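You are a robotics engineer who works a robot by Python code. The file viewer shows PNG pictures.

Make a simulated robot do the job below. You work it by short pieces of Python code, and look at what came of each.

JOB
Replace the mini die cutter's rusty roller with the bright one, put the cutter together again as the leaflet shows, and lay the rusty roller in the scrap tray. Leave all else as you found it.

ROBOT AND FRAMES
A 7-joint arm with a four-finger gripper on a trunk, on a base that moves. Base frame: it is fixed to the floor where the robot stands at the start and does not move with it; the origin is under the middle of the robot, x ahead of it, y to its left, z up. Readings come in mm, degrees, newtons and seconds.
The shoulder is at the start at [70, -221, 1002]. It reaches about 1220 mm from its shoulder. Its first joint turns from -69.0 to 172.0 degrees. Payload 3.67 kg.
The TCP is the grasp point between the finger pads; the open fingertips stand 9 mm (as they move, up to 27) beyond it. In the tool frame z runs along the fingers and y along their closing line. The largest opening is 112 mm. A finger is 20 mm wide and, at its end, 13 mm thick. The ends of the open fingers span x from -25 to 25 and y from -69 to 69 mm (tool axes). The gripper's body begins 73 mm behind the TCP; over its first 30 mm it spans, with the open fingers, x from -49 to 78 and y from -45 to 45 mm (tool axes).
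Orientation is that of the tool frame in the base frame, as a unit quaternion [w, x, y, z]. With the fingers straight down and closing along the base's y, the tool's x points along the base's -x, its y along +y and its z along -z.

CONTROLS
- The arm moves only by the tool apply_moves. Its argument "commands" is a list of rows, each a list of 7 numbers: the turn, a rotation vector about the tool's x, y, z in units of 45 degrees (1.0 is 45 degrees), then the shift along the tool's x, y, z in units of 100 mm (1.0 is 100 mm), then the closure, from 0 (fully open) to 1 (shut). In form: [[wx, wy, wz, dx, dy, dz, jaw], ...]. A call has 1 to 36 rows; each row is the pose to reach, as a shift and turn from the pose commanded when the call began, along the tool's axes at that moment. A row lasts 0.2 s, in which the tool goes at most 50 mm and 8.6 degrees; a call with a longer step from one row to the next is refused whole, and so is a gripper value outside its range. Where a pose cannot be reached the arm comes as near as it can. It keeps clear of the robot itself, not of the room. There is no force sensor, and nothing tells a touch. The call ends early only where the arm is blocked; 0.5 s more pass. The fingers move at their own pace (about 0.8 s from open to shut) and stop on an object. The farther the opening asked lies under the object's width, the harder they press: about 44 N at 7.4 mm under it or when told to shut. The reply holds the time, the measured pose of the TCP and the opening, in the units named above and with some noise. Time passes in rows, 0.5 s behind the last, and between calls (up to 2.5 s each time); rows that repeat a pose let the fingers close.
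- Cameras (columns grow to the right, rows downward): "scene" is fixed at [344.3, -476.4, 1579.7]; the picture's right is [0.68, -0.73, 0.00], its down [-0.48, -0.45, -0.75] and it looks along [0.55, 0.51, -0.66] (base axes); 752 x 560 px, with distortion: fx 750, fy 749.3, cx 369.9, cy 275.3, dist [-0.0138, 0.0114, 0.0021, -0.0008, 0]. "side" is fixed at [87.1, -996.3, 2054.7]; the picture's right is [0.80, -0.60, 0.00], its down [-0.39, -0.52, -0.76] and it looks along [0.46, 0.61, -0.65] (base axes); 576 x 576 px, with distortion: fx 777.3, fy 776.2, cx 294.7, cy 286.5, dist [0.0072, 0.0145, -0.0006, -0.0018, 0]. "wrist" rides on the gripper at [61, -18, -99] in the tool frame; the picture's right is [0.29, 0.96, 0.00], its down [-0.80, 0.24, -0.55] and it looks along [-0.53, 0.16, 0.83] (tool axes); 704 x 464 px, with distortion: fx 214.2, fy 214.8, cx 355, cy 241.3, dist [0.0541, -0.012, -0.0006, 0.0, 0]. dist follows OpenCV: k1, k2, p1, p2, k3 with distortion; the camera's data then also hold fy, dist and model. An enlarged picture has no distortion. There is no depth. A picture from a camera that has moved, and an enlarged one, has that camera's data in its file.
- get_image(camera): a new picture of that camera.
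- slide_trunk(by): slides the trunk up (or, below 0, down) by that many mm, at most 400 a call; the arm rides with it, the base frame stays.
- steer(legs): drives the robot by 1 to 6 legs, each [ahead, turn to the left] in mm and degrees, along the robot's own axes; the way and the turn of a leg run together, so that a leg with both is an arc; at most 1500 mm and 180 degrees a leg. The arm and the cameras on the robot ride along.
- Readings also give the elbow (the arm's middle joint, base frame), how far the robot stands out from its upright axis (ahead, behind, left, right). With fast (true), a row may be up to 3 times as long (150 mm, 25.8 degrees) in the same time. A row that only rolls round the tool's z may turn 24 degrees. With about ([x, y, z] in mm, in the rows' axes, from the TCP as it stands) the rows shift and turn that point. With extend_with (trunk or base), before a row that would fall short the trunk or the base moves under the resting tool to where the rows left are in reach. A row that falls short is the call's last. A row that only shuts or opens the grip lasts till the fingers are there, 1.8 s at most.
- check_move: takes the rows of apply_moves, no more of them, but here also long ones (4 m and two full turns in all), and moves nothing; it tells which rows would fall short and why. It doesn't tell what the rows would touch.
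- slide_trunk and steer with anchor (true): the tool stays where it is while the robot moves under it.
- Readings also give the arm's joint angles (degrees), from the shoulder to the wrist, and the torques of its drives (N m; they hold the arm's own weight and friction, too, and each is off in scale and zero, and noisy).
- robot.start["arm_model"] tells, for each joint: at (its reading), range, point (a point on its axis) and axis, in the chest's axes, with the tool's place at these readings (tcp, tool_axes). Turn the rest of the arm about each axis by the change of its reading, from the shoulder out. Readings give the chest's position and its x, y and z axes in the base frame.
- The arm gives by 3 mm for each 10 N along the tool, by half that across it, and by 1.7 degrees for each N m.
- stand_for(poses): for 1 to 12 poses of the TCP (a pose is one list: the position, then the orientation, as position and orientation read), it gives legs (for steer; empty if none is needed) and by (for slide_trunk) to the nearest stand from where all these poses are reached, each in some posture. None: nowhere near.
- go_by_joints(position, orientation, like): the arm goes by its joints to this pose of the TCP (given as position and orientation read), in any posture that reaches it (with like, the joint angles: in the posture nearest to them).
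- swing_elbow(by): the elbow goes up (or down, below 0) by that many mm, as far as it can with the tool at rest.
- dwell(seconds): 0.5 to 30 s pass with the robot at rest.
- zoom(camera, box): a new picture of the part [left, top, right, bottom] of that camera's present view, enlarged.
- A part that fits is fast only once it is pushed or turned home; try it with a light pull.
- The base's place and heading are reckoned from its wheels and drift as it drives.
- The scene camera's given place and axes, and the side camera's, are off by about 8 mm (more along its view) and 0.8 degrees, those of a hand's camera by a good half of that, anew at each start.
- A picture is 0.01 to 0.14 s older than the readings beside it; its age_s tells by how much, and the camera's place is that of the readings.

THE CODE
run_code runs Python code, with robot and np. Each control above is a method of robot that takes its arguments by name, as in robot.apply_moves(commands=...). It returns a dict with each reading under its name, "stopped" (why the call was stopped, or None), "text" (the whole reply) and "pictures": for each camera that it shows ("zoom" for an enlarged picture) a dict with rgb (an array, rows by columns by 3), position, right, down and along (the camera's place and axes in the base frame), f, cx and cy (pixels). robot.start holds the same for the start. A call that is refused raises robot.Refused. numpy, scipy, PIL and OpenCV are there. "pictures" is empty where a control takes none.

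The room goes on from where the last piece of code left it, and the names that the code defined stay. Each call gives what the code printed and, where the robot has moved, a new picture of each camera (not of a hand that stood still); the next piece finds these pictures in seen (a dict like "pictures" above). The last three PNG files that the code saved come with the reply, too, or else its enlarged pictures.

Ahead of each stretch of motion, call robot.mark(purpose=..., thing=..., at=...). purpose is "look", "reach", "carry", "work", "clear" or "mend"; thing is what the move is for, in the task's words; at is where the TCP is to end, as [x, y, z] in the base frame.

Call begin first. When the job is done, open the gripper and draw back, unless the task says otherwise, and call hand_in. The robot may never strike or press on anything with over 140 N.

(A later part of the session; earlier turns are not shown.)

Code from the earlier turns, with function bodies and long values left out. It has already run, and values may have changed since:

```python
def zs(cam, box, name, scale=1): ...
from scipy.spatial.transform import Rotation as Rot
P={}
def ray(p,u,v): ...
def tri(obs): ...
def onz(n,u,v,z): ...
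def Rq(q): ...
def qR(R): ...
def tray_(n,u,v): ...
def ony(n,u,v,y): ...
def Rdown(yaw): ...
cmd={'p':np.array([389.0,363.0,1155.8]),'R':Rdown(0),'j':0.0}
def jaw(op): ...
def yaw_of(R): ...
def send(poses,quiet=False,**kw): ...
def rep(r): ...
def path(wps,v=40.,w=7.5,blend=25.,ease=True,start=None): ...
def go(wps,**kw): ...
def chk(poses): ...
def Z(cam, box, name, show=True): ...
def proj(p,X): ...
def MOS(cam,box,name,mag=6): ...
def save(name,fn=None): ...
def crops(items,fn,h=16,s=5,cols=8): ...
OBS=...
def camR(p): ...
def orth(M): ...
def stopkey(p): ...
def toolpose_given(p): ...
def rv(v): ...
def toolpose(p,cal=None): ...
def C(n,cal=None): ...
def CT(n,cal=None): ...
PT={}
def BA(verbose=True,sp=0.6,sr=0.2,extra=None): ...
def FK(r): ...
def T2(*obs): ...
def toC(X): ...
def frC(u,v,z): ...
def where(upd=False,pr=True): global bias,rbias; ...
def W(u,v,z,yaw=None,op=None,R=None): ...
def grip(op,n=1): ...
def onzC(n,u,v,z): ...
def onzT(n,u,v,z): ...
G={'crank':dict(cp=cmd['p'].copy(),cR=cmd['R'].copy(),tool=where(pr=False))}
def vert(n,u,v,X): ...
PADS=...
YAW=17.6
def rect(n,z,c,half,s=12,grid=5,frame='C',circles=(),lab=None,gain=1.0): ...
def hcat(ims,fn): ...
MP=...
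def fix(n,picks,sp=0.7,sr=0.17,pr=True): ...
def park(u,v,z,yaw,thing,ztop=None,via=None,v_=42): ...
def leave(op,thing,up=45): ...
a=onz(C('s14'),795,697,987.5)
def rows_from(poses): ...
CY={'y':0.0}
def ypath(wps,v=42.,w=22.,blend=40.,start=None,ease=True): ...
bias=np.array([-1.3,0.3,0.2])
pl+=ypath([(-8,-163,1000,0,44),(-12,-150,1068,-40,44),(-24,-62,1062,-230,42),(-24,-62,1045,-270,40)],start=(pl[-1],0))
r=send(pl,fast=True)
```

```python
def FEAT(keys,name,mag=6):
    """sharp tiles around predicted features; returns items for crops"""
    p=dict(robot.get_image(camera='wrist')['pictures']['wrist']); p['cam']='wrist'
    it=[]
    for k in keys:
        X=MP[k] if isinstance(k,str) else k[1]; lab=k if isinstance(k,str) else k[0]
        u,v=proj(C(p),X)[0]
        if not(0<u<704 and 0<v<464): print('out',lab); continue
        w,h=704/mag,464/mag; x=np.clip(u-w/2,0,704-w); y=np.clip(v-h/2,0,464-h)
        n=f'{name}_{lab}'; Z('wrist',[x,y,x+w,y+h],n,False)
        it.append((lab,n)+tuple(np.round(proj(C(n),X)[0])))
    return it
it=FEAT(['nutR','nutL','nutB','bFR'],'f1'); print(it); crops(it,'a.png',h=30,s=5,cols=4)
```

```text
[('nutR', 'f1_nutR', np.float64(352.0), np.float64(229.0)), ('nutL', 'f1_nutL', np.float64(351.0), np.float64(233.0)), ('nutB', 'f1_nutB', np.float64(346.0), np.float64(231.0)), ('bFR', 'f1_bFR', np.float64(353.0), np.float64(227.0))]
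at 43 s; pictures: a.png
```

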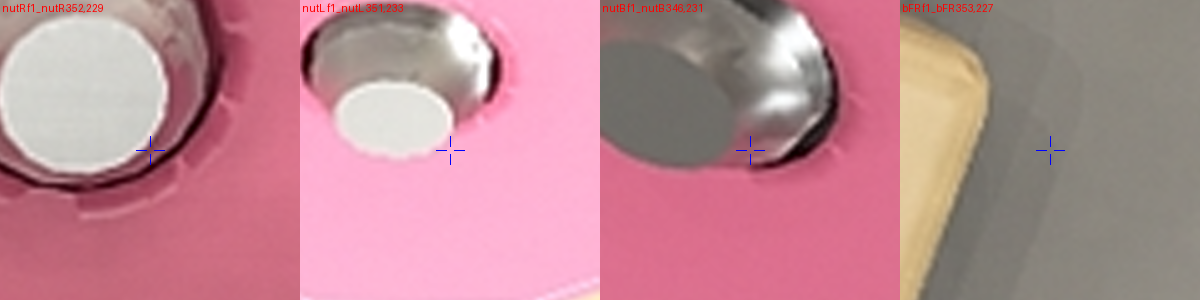

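```python
OBS['nutR']+=[('f1_nutR',338.6,217.8),('m7',59,354)];OBS['nutL']+=[('f1_nutL',339.8,226.8),('m7',1092,675)];OBS['nutB']+=[('f1_nutB',328.6,221.6,1.5),('m7',396,1182)];OBS['bFR']+=[('f1_bFR',341,211,2)]
OBS['tip']+=[('m7',554,786)];OBS['bFL']+=[('m7',1152,344,2)]
PADS+=[('m11',258,193,25,-1),('m11',658,316,25,1),('m11',578,493,5,1),('m11',541,569,-5,1),('m11',478,714,-25,1)]
BA(sp=0.7,sr=0.12)
for k in ['nutL','nutR','nutB','tip']: print(k,toC(PT[k]))
for n in ['w5','m1','m2','m3','m4','m7','m11']:
    t,R=toolpose(P[n]); print(n,t-P[n]['cp'],Rot.from_matrix(R@P[n]['cR'].T).as_rotvec(degrees=True))
```

```text
cost 40.2566166693965 n 322
wrist [-4.98 -5.2   3.44 -0.58 -0.17  0.07] sd [0.32 0.25 0.62 0.08 0.08 0.08]
scene [-9.82  1.23 -2.09 -0.08 -0.08  1.12] sd [1.71 1.71 1.84 0.1  0.11 0.1 ]
side [-0.78  3.62 -1.14 -0.43  0.41 -0.43] sd [5.22 4.79 5.06 0.17 0.2  0.19]
[ 327.6  345.9 1255.7] [-0.12 -0.09 -0.4   0.03  0.07  0.05]
[ 516.8  198.6 1249.7] [-0.06  0.48  0.28  0.1   0.06  0.04]
[ 647.3  -34.3 1158. ] [-0.84 -0.24 -0.17 -0.05  0.01  0.04]
[ 648.9   81.3 1224.1] [ 0.92 -0.32  0.44 -0.02 -0.   -0.01]
[ 660.3   53.9 1177. ] [ 0.05 -0.55  0.55  0.01  0.01 -0.09]
[ 661.6  -30.9 1162.6] [ 0.5   0.16 -0.19 -0.03 -0.14 -0.02]
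[ 663.9   53.3 1167.3] [ 0.66  0.44 -0.53 -0.   -0.04  0.03]
[ 732.  -118.7 1145.1] [-1.21  0.08  0.05  0.03  0.06 -0.  ]
nutL [ 657.58   52.83 1002.96] [0.37 0.31 0.73]
nutR [ 695.09  -65.34 1002.94] [0.4  0.35 0.75]
nutB [ 775.36   25.3  1002.81] [0.46 0.34 0.75]
hub [ 699.35    0.37 1023.8 ] [0.39 0.32 0.75]
clL [662.33  89.93 896.19] [0.46 0.44 0.91]
bFL [609.7   86.98 876.16] [0.48 0.44 1.04]
bBL [773.33 138.98 875.61] [0.96 0.7  2.17]
bFR [ 675.65 -121.2   876.37] [0.54 0.53 0.99]
rFL [526.9  302.86 874.77] [0.73 0.65 1.11]
rFR [584.43 121.96 875.06] [0.65 0.8  1.24]
rBL [736.87 369.06 875.51] [1.03 0.85 1.27]
rBR [794.04 188.6  875.46] [0.82 0.84 1.31]
peg1 [636.64 306.17 898.72] [0.78 0.64 1.08]
peg2 [654.81 249.14 898.84] [0.71 0.57 1.  ]
peg3 [673.01 191.97 898.49] [0.6 0.7 1.2]
hole [721.7  301.68 875.47] [0.87 0.69 1.14]
rtip [ 745.67  225.43 1004.67] [0.7  0.82 1.08]
lBL [822.58 222.04 866.96] [0.96 1.01 1.49]
tip [ 699.15    0.87 1023.25] [0.38 0.3  0.74]
pads [(39.5, 25.7), (47.6, 25.5), (64.9, 23.1), (79.0, 20.9), (89.8, 17.8), (112.0, 8.8)] [-0.07 -0.14  0.11]
big [('tip', 's9', array([-1.37,  1.98])), ('pad', 'w5', array([-1.53, -1.58]))]
nutL [ -23.28   61.76 1002.96]
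nutR [ -23.27  -62.22 1002.94]
nutB [  80.65   -0.09 1002.81]
tip [   0.63   -0.33 1023.25]
w5 [-0.27  0.44  0.67] [0.48 0.01 0.19]
m1 [-0.62  1.06  0.03] [ 0.25 -0.    0.02]
m2 [-2.78  0.45  0.03] [ 0.32 -0.1  -0.21]
m3 [-1.69  0.27 -0.21] [-0.14 -0.03 -0.02]
m4 [-1.9  -0.18  1.33] [ 0.23 -0.2   0.  ]
m7 [-0.65  0.2   0.66] [ 0.06 -0.05 -0.01]
m11 [-0.69 -0.35  1.09] [0.04 0.12 0.16]
at 43 s; pictures: none, as the robot has not moved
```

```python
O=np.array([699.15,0.95,0])
def setMP():
    MP.update({'nutL':frC(-24,62,1002.95),'nutR':frC(-24,-62,1002.95),'nutB':frC(79.95,0,1002.85),'tip':frC(0,0,1023.25),'bFL':PT['bFL'].copy(),'bFR':PT['bFR'].copy(),'bBL':PT['bBL'].copy(),'clL':PT['clL'].copy()})
setMP()
bias=np.array([-0.7,-0.2,0.8])
pl=path([W(-24,-62,1018.0,-270,35)],v=15)
pl+=[(pl[-1][0],pl[-1][1],jaw(16))]
r=send(pl); where()
Z('wrist',[295,160,425,260],'w15')
def roll(y1,dz=0.,step=20.,first=None):
    y0=CY['y']; n=int(np.ceil(abs(y1-y0)/step)); ys=list(np.linspace(y0,y1,n+1)[1:])
    pl=[(cmd['p']+[0,0,dz*(y-y0)/(y1-y0)],Rdown(YAW+y),cmd['j']) for y in ys]
    return pl
robot.mark(purpose='work',thing='right thumb nut',at=list(frC(-24,-62,1018)))
r=send(roll(-210,step=8.5)); CY['y']=-210; where()
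Z('wrist',[295,160,425,260],'w16')
```

```text
t 44.5 cmd [ 695.72  -65.2  1017.2 ] yaw 107.6 | err [ 1.38 -1.9  -0.5 ] rot [0.07 0.09 0.06] open 23.7 j 0.857
   J [140.8, 25.5, 49.2, 102.1, 133.1, 72.2, 125.0] T [33.15, -3.19, 13.13, -15.83, 0.65, 0.46, -0.52] elbow [390.2, -421.8, 1360.6]
   tool C [ -23.06  -62.32 1016.39] yawC 90.13 tilt [-0.08  0.06] | dev [ 0.29 -0.22 -0.81] [0.03 0.1  0.13]
t 46.5 cmd [ 695.72  -65.2  1017.2 ] yaw 167.6 | err [ 1.58 -1.6  -0.4 ] rot [-0.01 -0.11 -0.  ] open 23.7 j 0.857
   J [133.0, 30.3, 60.3, 102.1, 124.8, 79.3, 71.1] T [35.46, -3.95, 17.26, -14.24, 0.58, -0.28, -0.51] elbow [421.8, -456.6, 1307.2]
   tool C [ -22.76  -61.22 1016.27] yawC 150.05 tilt [ 0.09 -0.12] | dev [ 0.25  0.92 -0.93] [-0.09 -0.12  0.05]
at 47 s; pictures: scene, wrist, side, w15.png, w16.png
```

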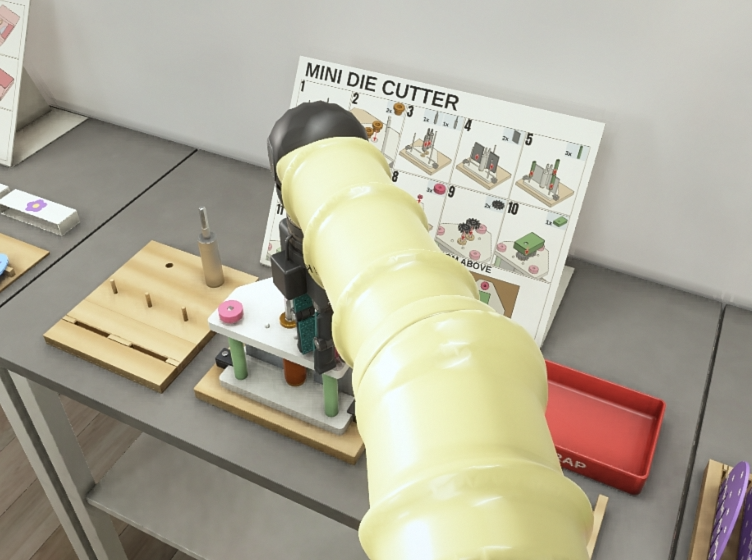

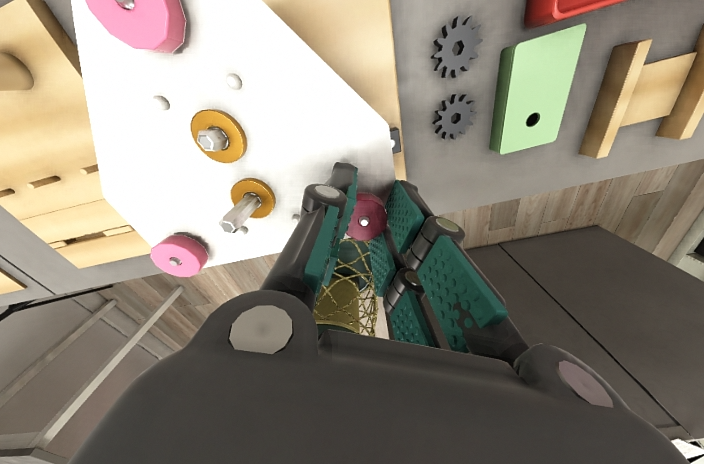

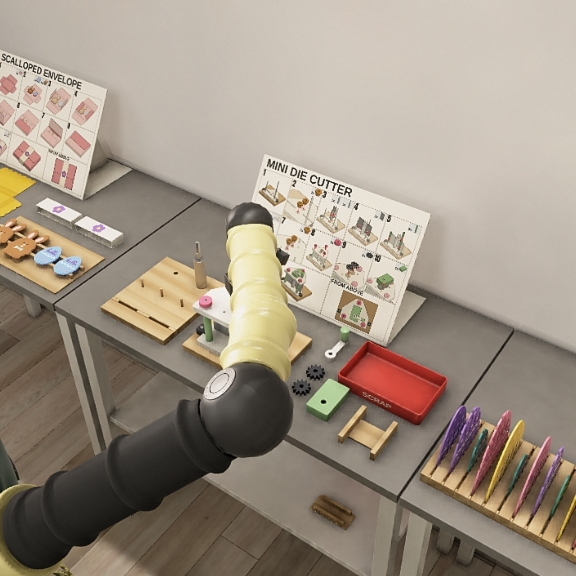

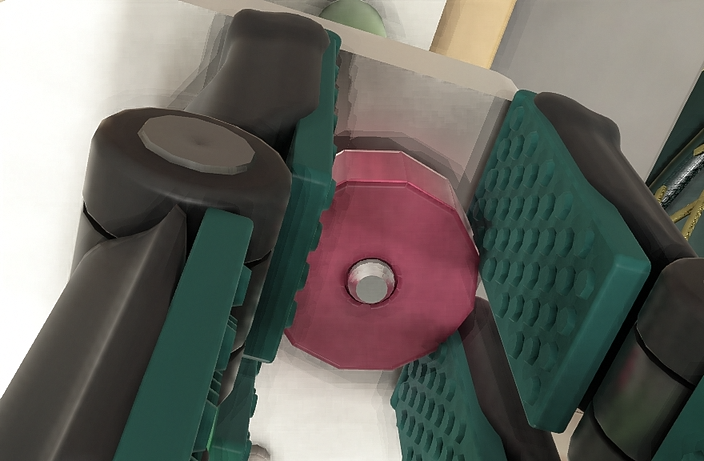

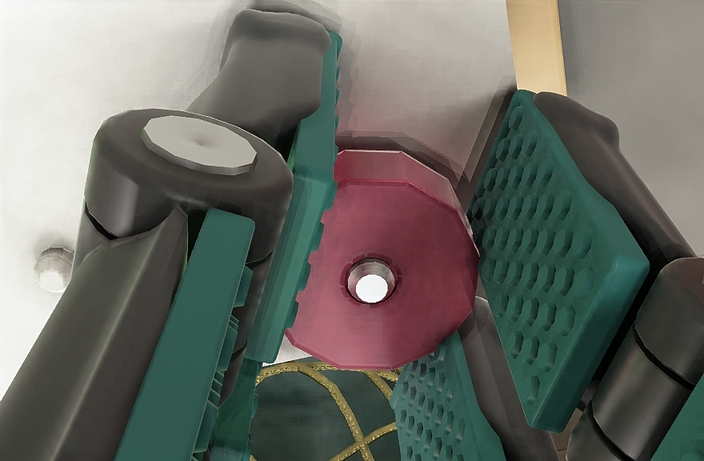

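```python
pl=roll(30,step=20); print(chk(pl))
r=send(pl); CY['y']=30; where(); print(r['text'])
Z('wrist',[295,160,425,260],'w17')
crops([('a','w15',371,285),('b','w16',371,285),('c','w17',371,285)],'a.png',h=40,s=5,cols=3)
```

```text
every row is in reach
t 49.4 cmd [ 695.72  -65.2  1017.2 ] yaw 47.6 | err [ 0.18 -1.8  -1.2 ] rot [-0.05  0.1  -0.21] open 23.7 j 0.857
   J [110.3, 35.3, 90.6, 102.0, 109.0, 98.5, -159.3] T [37.11, -3.46, 17.86, -8.16, 0.64, -0.29, -0.43] elbow [486.4, -493.5, 1159.0]
   tool C [ -23.27  -62.54 1017.94] yawC 29.94 tilt [-0.27 -0.06] | dev [ 0.16 -0.49  0.74] [-0.14  0.24 -0.06]
clock: 49.4
position: [695.9, -67.0, 1016.0]
orientation: [-0.001, -0.402, 0.916, 0.0]
opening: 23.7
joint angles: [110.3, 35.3, 90.6, 102.0, 109.0, 98.5, -159.3]
joint torques: [37.11, -3.46, 17.86, -8.16, 0.64, -0.29, -0.43]
elbow: [486.4, -493.5, 1159.0]
joints allow a turn about the tool's z of: [360.0, -10.0]
trunk travel left (down, up): [-450.0, 390.0]
robot x, y, heading: [0.1, -0.1, -0.1]
stands out: [752.0, 280.0, 300.0, 570.0]
chest position: [0.9, -0.4, 1002.3]
chest axes: [[1.0, -0.0002, -0.0003], [0.0002, 1.0, 0.0005], [0.0003, -0.0005, 1.0]]
at 49 s; pictures: scene, wrist, side, w17.png, a.png
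```

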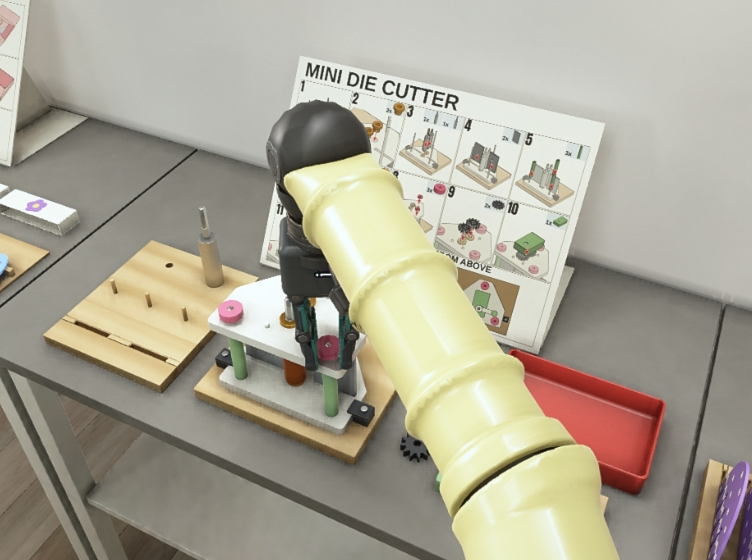

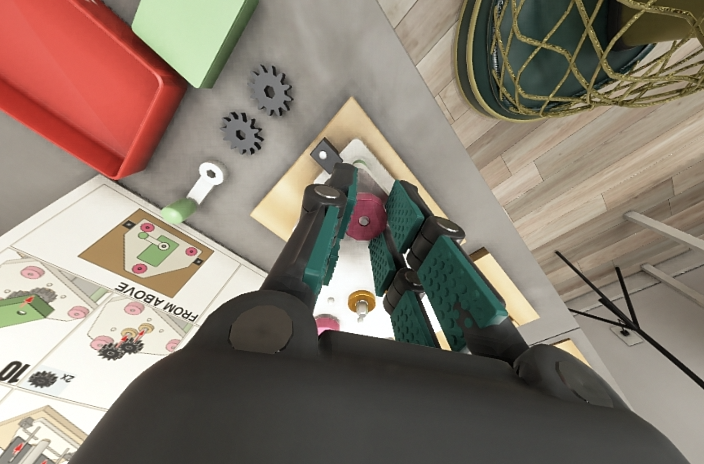

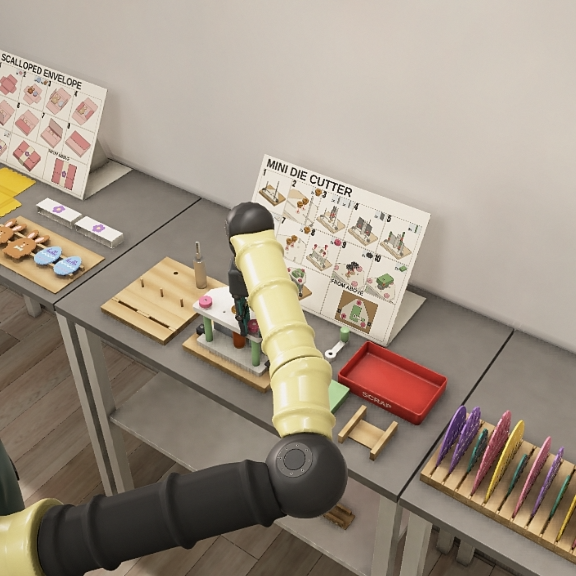

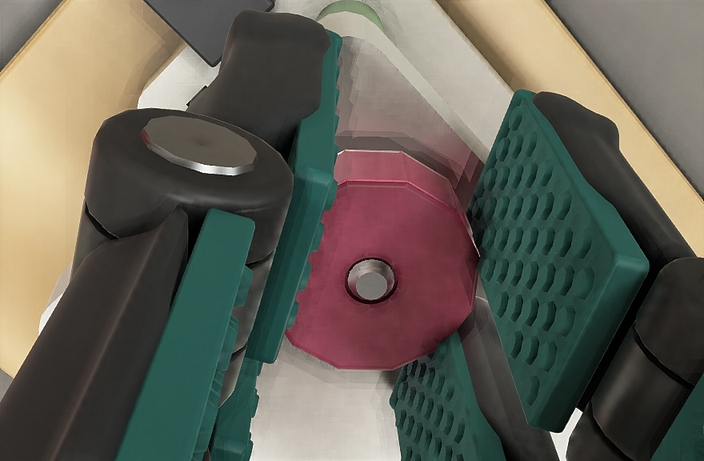

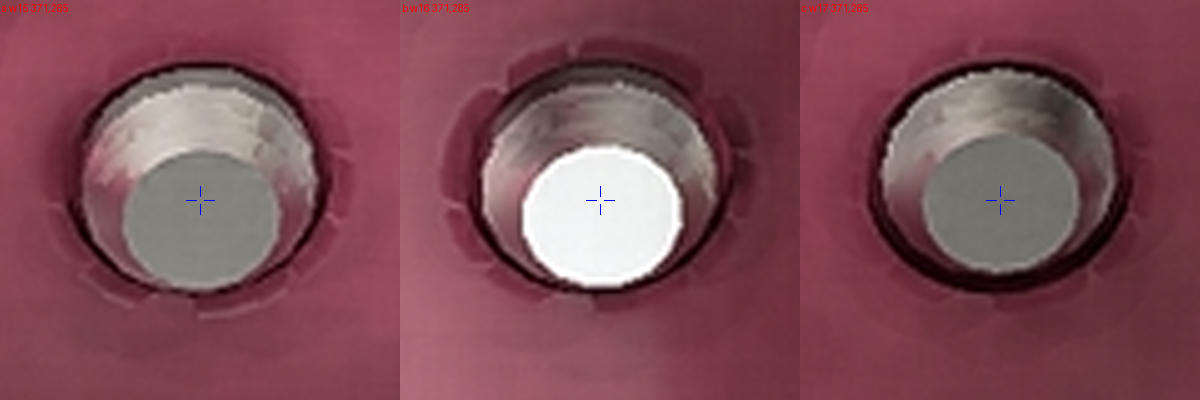

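```python
def tipdepth(n,uv,hole=None):
    return onzT(n,*uv,14.)
print(P['w15']['f'],[onzT('w15',371.2,288.8,14.),onzT('w17',371.2,285.6,14.)])
def stroke(zg,y0=-270,y1=30,pull=2.5,pitch=1.0,uv=None,op=34,g=16,step=23.1):
    p=cmd['p'].copy(); R=cmd['R']; pl=[]
    pl.append((p.copy(),R,jaw(op)))
    p0=p.copy(); p1=p.copy(); p1[2]=zg
    if abs(p1[2]-p0[2])>0.05: pl.append((p1.copy(),R,jaw(op)))
    n=int(np.ceil(abs(y0-CY['y'])/step))
    pl+=[(p1.copy(),Rdown(YAW+y),jaw(op)) for y in np.linspace(CY['y'],y0,n+1)[1:]]
    pl.append((p1.copy(),Rdown(YAW+y0),jaw(g)))
    return pl,p1
# test whether a roll row may also carry a small shift
pl,p1=stroke(cmd['p'][2]+0.0)
r=send(pl,quiet=True); CY['y']=-270; print(r['opening'],r['clock'])
try:
    pl=roll(30,dz=3.3,step=23.1); r=send(pl); CY['y']=30
except robot.Refused as e:
    print('refused',e); r=send(pl,fast=True); CY['y']=30
where()
Z('wrist',[295,160,425,260],'w18')
crops([('a','w15',371,285),('c','w17',371,285),('d','w18',371,285)],'a.png',h=40,s=5,cols=3)
```

```text
996.6 [array([-0.88,  0.15, 14.  ]), array([-0.45,  0.01, 14.  ])]
24.8 53.3
t 56.5 cmd [ 695.72  -65.2  1020.5 ] yaw 47.6 | err [ 0.08 -1.4  -2.2 ] rot [0.06 0.15 0.05] open 24.2 j 0.857
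   J [109.3, 35.3, 91.7, 102.0, 108.3, 99.2, -159.2] T [42.92, -3.03, 22.75, -11.21, -0.29, -0.93, -0.51] elbow [490.6, -491.9, 1153.6]
   tool C [ -22.98  -62.68 1017.15] yawC 30.20 tilt [-0.18  0.1 ] | dev [ 0.47 -0.54 -3.35] [0.05 0.2  0.2 ]
at 56 s; pictures: scene, wrist, side, w18.png, a.png
```

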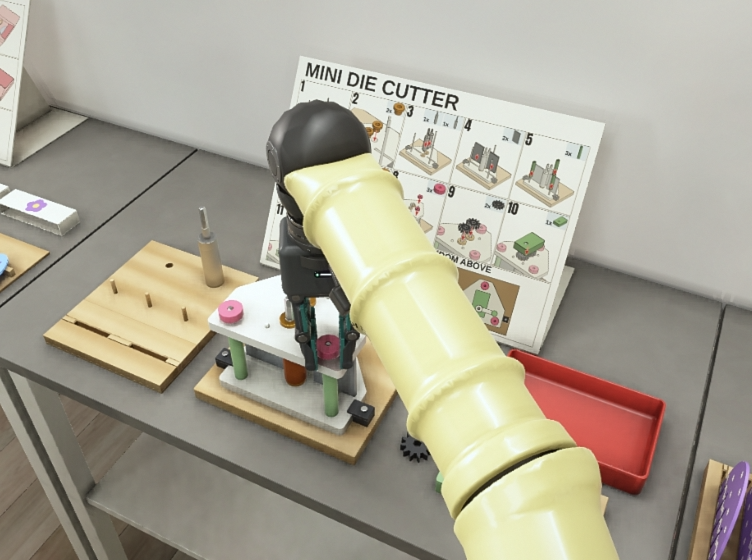

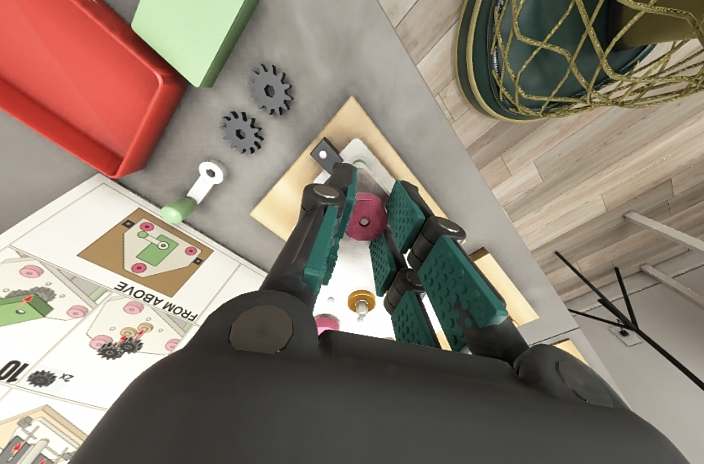

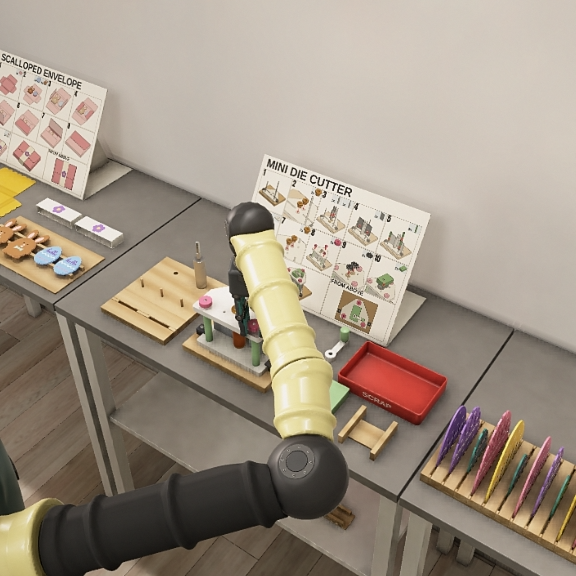

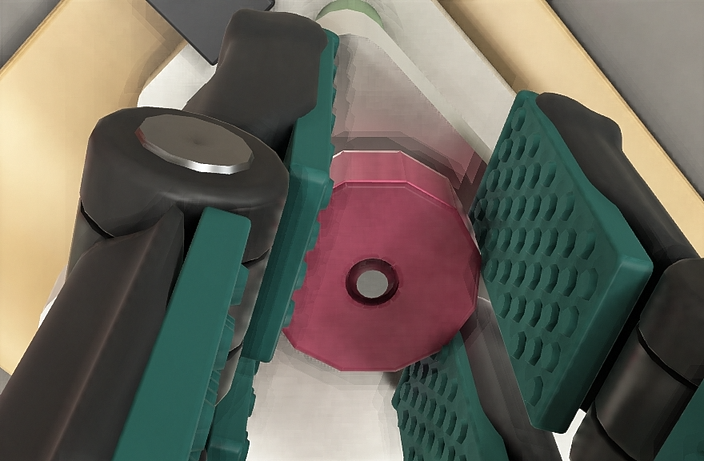

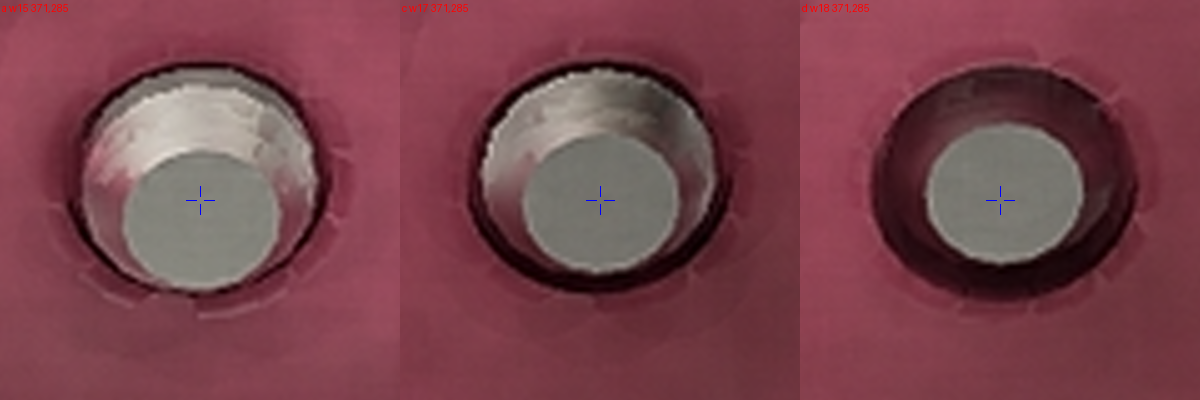

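```python
NUT={'R':dict(turn=600,z0=1017.2)}
def unscrew(k,nmax,pull=2.5,y0=-270,y1=30,op=34):
    N=NUT[k]
    for i in range(nmax):
        zg=N['z0']+N['turn']/360.
        p=cmd['p'].copy(); pl=[(p.copy(),cmd['R'],jaw(op))]
        n=int(np.ceil(abs(y0-CY['y'])/23.5))
        for f in np.linspace(0,1,n+1)[1:]:
            q=p.copy(); q[2]=p[2]+(zg-p[2])*min(1,f*2); pl.append((q,Rdown(YAW+CY['y']+(y0-CY['y'])*f),jaw(op)))
        pl.append((q,Rdown(YAW+y0),jaw(16)))
        for f in np.linspace(0,1,n+1)[1:]:
            q2=q.copy(); q2[2]=zg+f*(y1-y0)/360.+pull*max(0,(f-0.6)/0.4); pl.append((q2,Rdown(YAW+y0+(y1-y0)*f),jaw(16)))
        r=send(pl,quiet=True); CY['y']=y1; N['turn']+=y1-y0
        t,R=where(pr=False); f_,_=FK(r)
        dz=np.mean([t[2],r['position'][2],f_[2]+0.5])-cmd['p'][2]
        print(N['turn'],'dz %.2f'%dz,'(%.1f %.1f %.1f)'%(t[2]-cmd['p'][2],r['position'][2]-cmd['p'][2],f_[2]-cmd['p'][2]),'T',r['joint torques'],'open',r['opening'],'stopped',r['stopped'])
        if r['stopped'] or dz>-1.1 or not(22<r['opening']<27): break
unscrew('R',3)
Z('wrist',[295,160,425,260],'w19');Z('scene',[270,300,395,393],'s15')
```

```text
900 dz -2.40 (-2.3 -2.6 -2.8) T [43.18, -1.36, 23.2, -10.1, 0.2, -0.74, -0.46] open 25.3 stopped None
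1200 dz -3.82 (-3.9 -3.5 -4.5) T [43.14, 0.1, 22.81, -9.87, 0.43, 0.61, -0.48] open 24.3 stopped None
1500 dz 0.44 (0.6 0.7 -0.5) T [38.66, -1.71, 18.04, -9.1, 0.35, -0.08, -0.52] open 24.3 stopped None
at 77 s; pictures: scene, wrist, side, w19.png, s15.png
```

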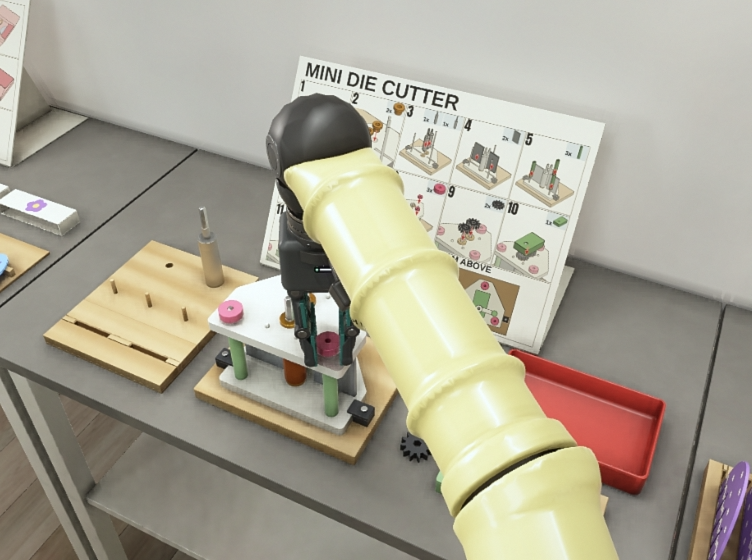

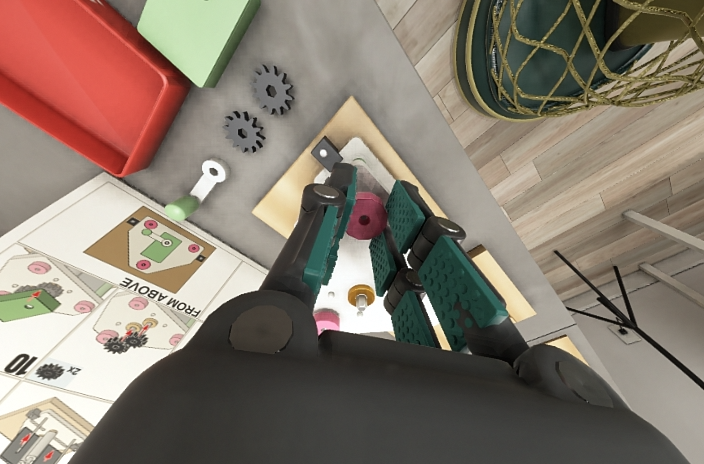

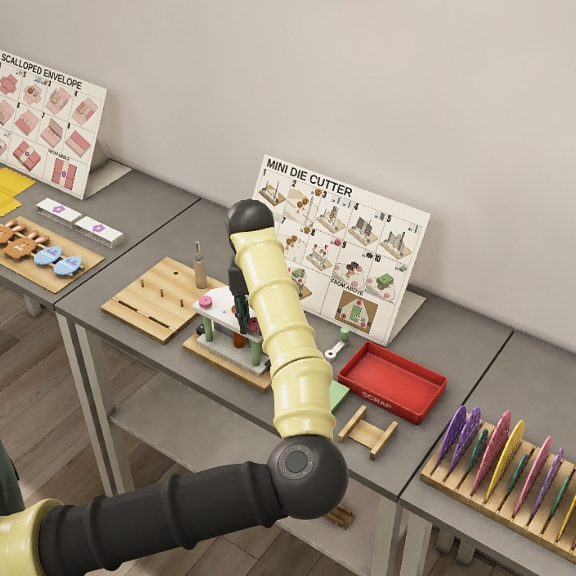

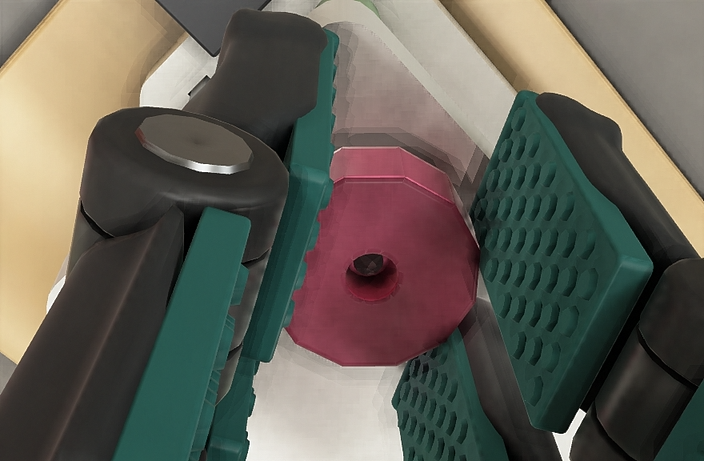

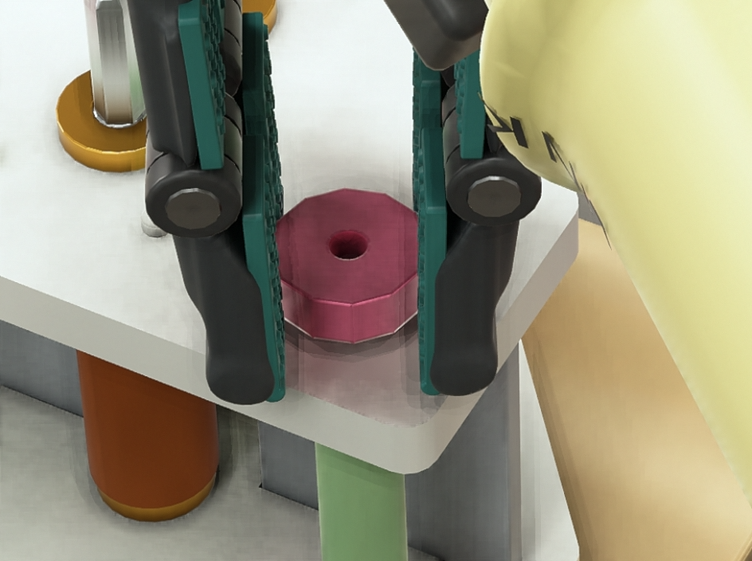

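```python
robot.mark(purpose='work',thing='right thumb nut',at=list(cmd['p']+[0,0,16]))
r=go([(cmd['p']+[0,0,14],None,None)],v=7,ease=False); where()
Z('wrist',[295,160,425,260],'w20');Z('scene',[270,300,395,393],'s16')
```

```text
t 78.2 cmd [ 695.72  -65.2  1037.87] yaw 47.6 | err [ 0.98 -1.2   0.43] rot [ 0.01  0.26 -0.31] open 24.3 j 0.857
   J [110.1, 34.8, 92.9, 100.7, 109.3, 100.8, -159.2] T [38.06, -2.41, 17.36, -9.27, 0.21, -0.14, -0.51] elbow [491.5, -489.0, 1158.3]
   tool C [ -24.03  -62.98 1038.48] yawC 29.83 tilt [-0.19  0.03] | dev [-0.43 -1.14  0.62] [-0.03  0.19 -0.17]
at 78 s; pictures: scene, wrist, side, w20.png, s16.png
```

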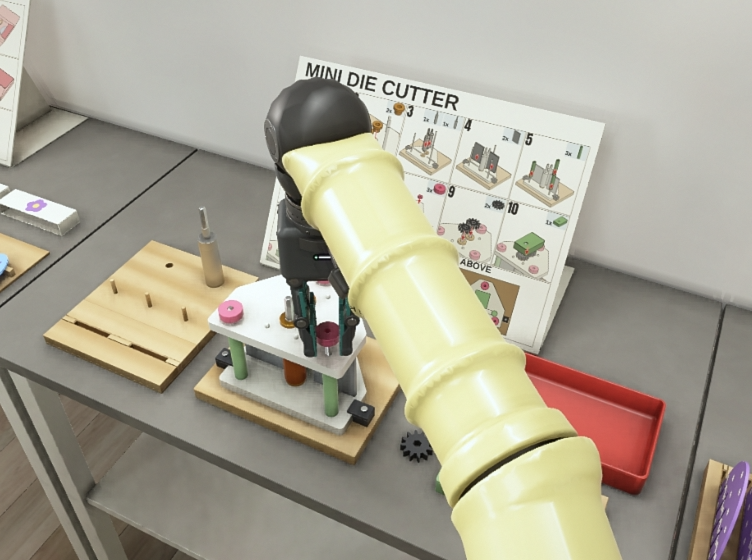

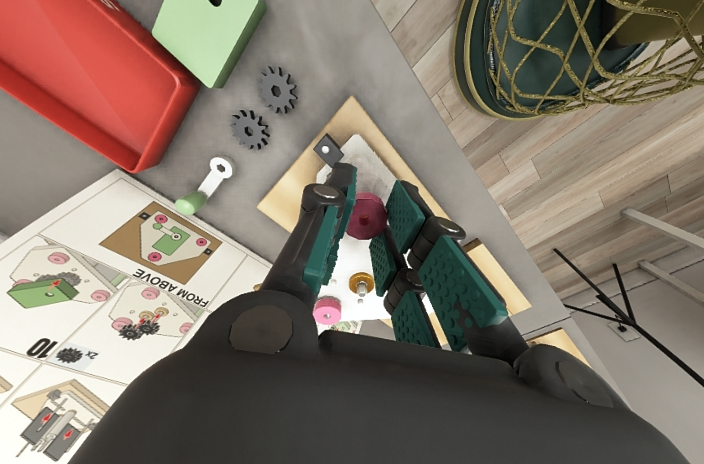

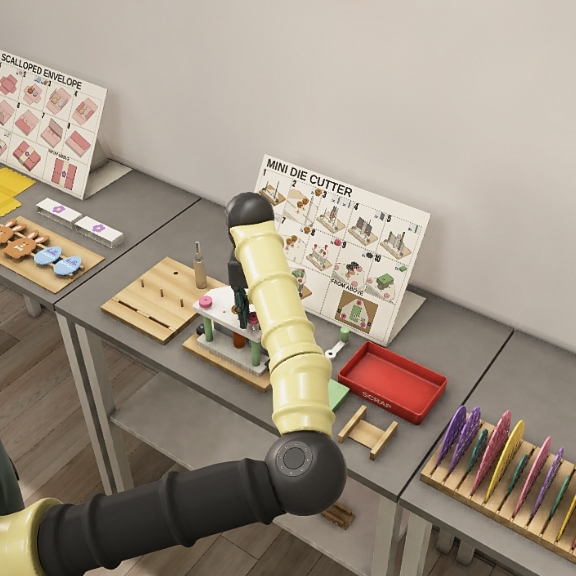

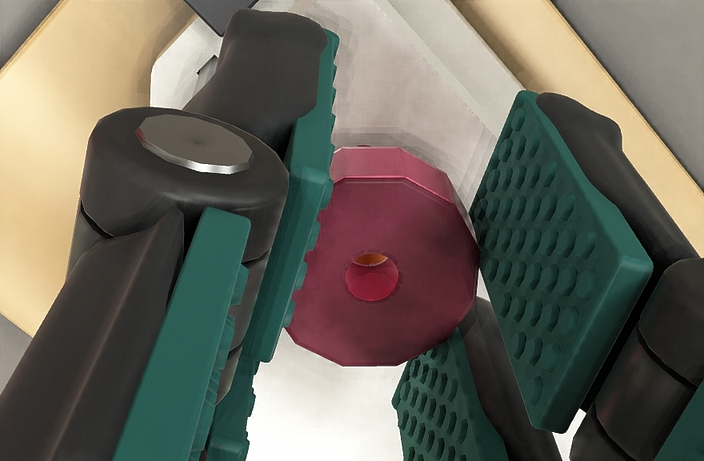

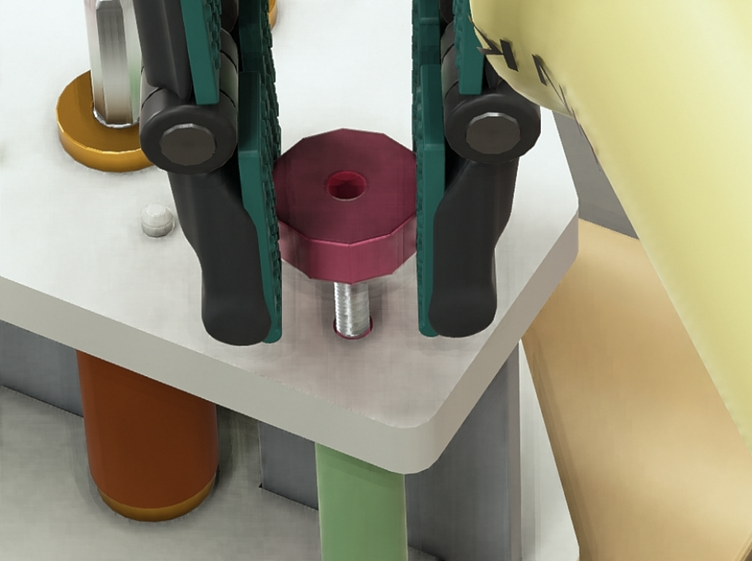

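```python
print('plate top at stud',vert('s16',352,328,frC(-24,-62,0)))
def axT(n,u,v,xy):
    o,d=ray(CT(n),u,v); t=((np.array(xy)-o[:2])@d[:2])/(d[:2]@d[:2]); return o+t*d
for z in (15.5,16,16.5,17): print(z,onzT('w20',371.5,277,z), onzT('w20',345,277,z)-onzT('w20',398,277,z), onzT('w20',478,247,z)-onzT('w20',371.5,277,z))
crops([('a','w20',371,270),('b','s16',350,260)],'a.png',h=60,s=5,cols=2)
```

```text
plate top at stud 986.146027108811
15.5 [-0.03 -0.02 15.5 ] [-1.89 -6.44  0.  ] [ 7.74 11.4   0.  ]
16 [-0.28  0.08 16.  ] [-1.9  -6.47  0.  ] [ 7.78 11.46 -0.  ]
16.5 [-0.53  0.19 16.5 ] [-1.9 -6.5  0. ] [ 7.81 11.51  0.  ]
17 [-0.78  0.29 17.  ] [-1.91 -6.52  0.  ] [ 7.85 11.56  0.  ]
at 78 s; pictures: a.png
```

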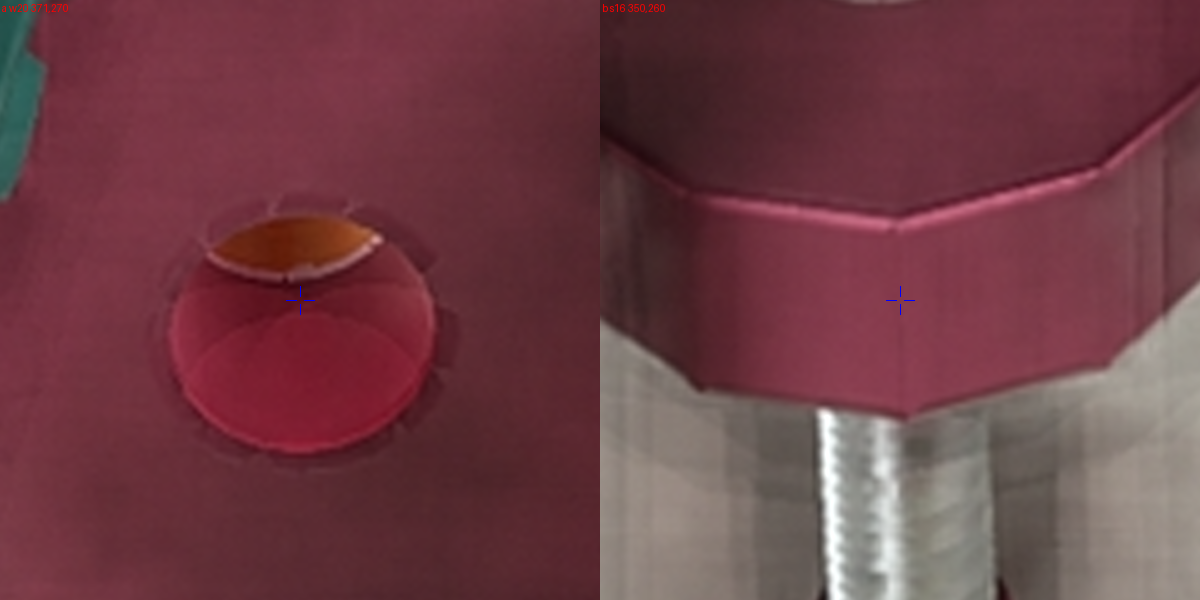

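```python
def ypark(u,v,z,yaw,thing,via,v_=42,w=14):
    pl=ypath(via+[(u,v,z+70,yaw,None),(u,v,z+10,yaw,None)],v=v_,w=w,blend=45)
    pl+=path([W(u,v,z,yaw)],v=6,start=pl[-1],ease=False)
    t=chk(pl); assert 'every row' in t, t
    robot.mark(purpose='carry',thing=thing,at=[float(x) for x in frC(u,v,z)])
    r=send(pl,fast=w>8); CY['y']=yaw; return r
bias=np.array([-0.5,0.2,0.3])
ypark(-8,266,902.6,-90,'right thumb nut',[(-26,-58,1062,20,None),(-12,250,1058,-85,None)]); where()
Z('scene',[90,260,215,353],'s17'); Z('wrist',[295,160,425,260],'w21')
```

```text
t 81.4 cmd [611.59 251.88 902.3 ] yaw -72.4 | err [-0.29  1.02  4.1 ] rot [ 0.12 -0.23  0.22] open 24.3 j 0.857
   J [117.5, 2.7, 74.3, 95.1, 117.0, 74.9, -22.8] T [34.14, 9.52, 13.39, -11.48, 0.02, -0.14, -0.56] elbow [537.7, -212.1, 1237.2]
   tool C [ -7.9  266.56 905.84] yawC -89.76 tilt [ 0.22 -0.07] | dev [-0.57  0.77  3.54] [-0.   -0.23  0.24]
at 81 s; pictures: scene, wrist, side, s17.png, w21.png
```

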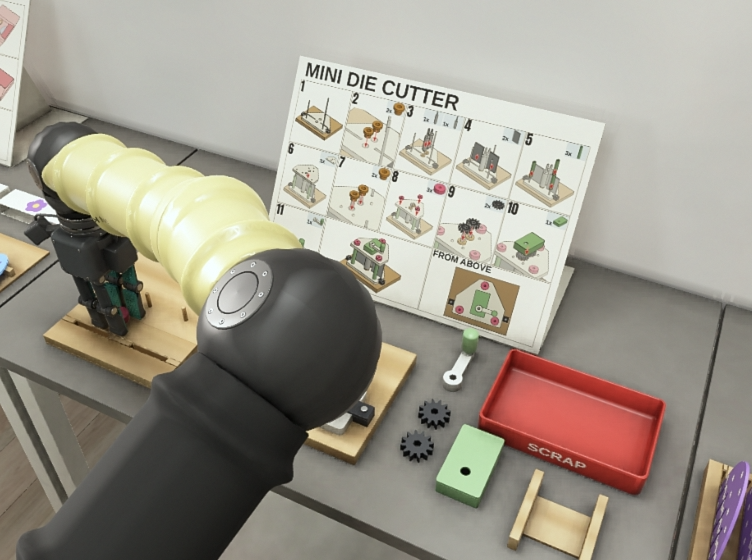

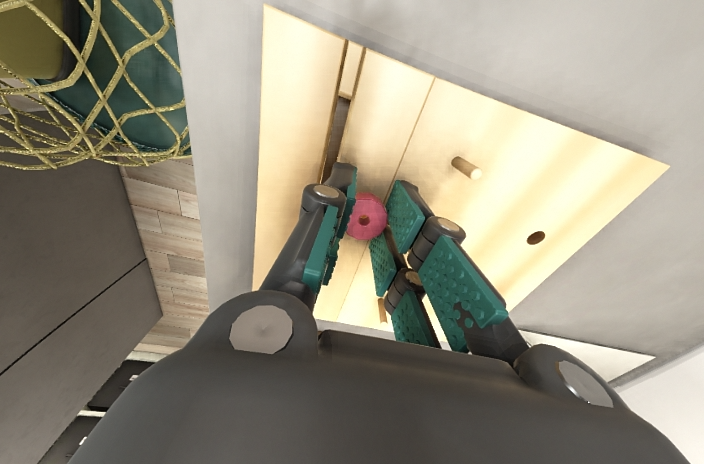

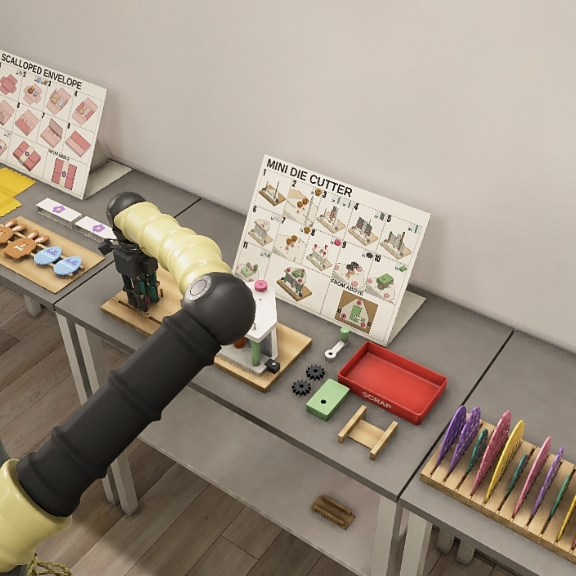

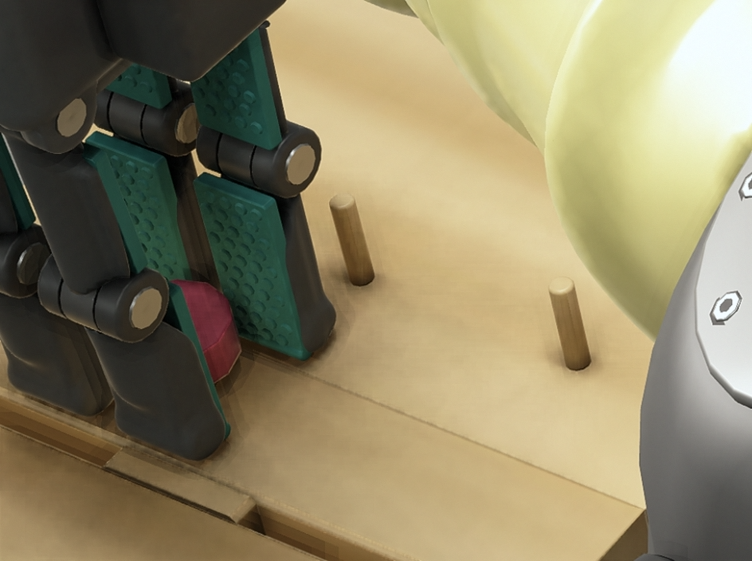

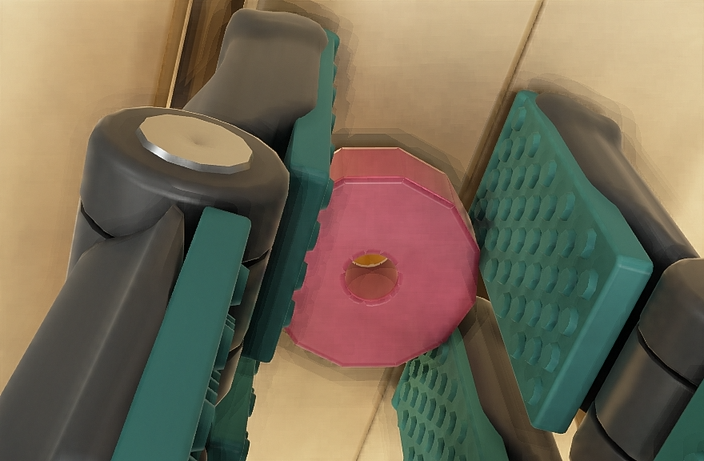

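```python
G['nutR']=dict(park=(cmd['p']+[0,0,3.2],cmd['R'].copy()))
robot.mark(purpose='clear',thing='right thumb nut',at=list(cmd['p']+[0,0,50]))
p=cmd['p']+[0,0,3.0]
pl=[(p,cmd['R'],cmd['j']),(p,cmd['R'],jaw(36))]
pl+=path([(p+[0,0,40],None,None)],v=20,start=pl[-1],ease=False)
r=send(pl,quiet=True)
Z('scene',[60,260,185,353],'s18')
bias=np.array([-0.3,0.2,0.3])
pl=ypath([(-8,266,1000,-92,36),(-12,235,1066,-120,36),(-24,62,1060,-250,36),(-24,62,1040,-270,36)],w=20)
pl+=path([W(-24,62,1017.3,-270,35)],v=12,start=pl[-1],ease=False)
print(len(pl),chk(pl))
robot.mark(purpose='reach',thing='left thumb nut',at=list(frC(-24,62,1017.3)))
r=send(pl,fast=True); CY['y']=-270; where()
Z('wrist',[295,160,425,260],'w22')
```

```text
14 every row is in reach
t 86.3 cmd [ 657.83   52.59 1017.  ] yaw 107.6 | err [-1.33  0.11  0.  ] rot [0.07 0.09 0.22] open 34.6 j 0.688
   J [144.6, 12.8, 48.3, 101.5, 142.9, 66.2, 128.2] T [31.42, 5.42, 10.01, -18.47, 0.32, -0.07, -0.55] elbow [386.8, -308.8, 1404.8]
   tool C [ -25.88   60.19 1016.41] yawC 90.33 tilt [-0.21 -0.06] | dev [-1.55 -2.1  -0.59] [-0.12  0.18  0.33]
at 86 s; pictures: scene, wrist, side, s18.png, w22.png
```

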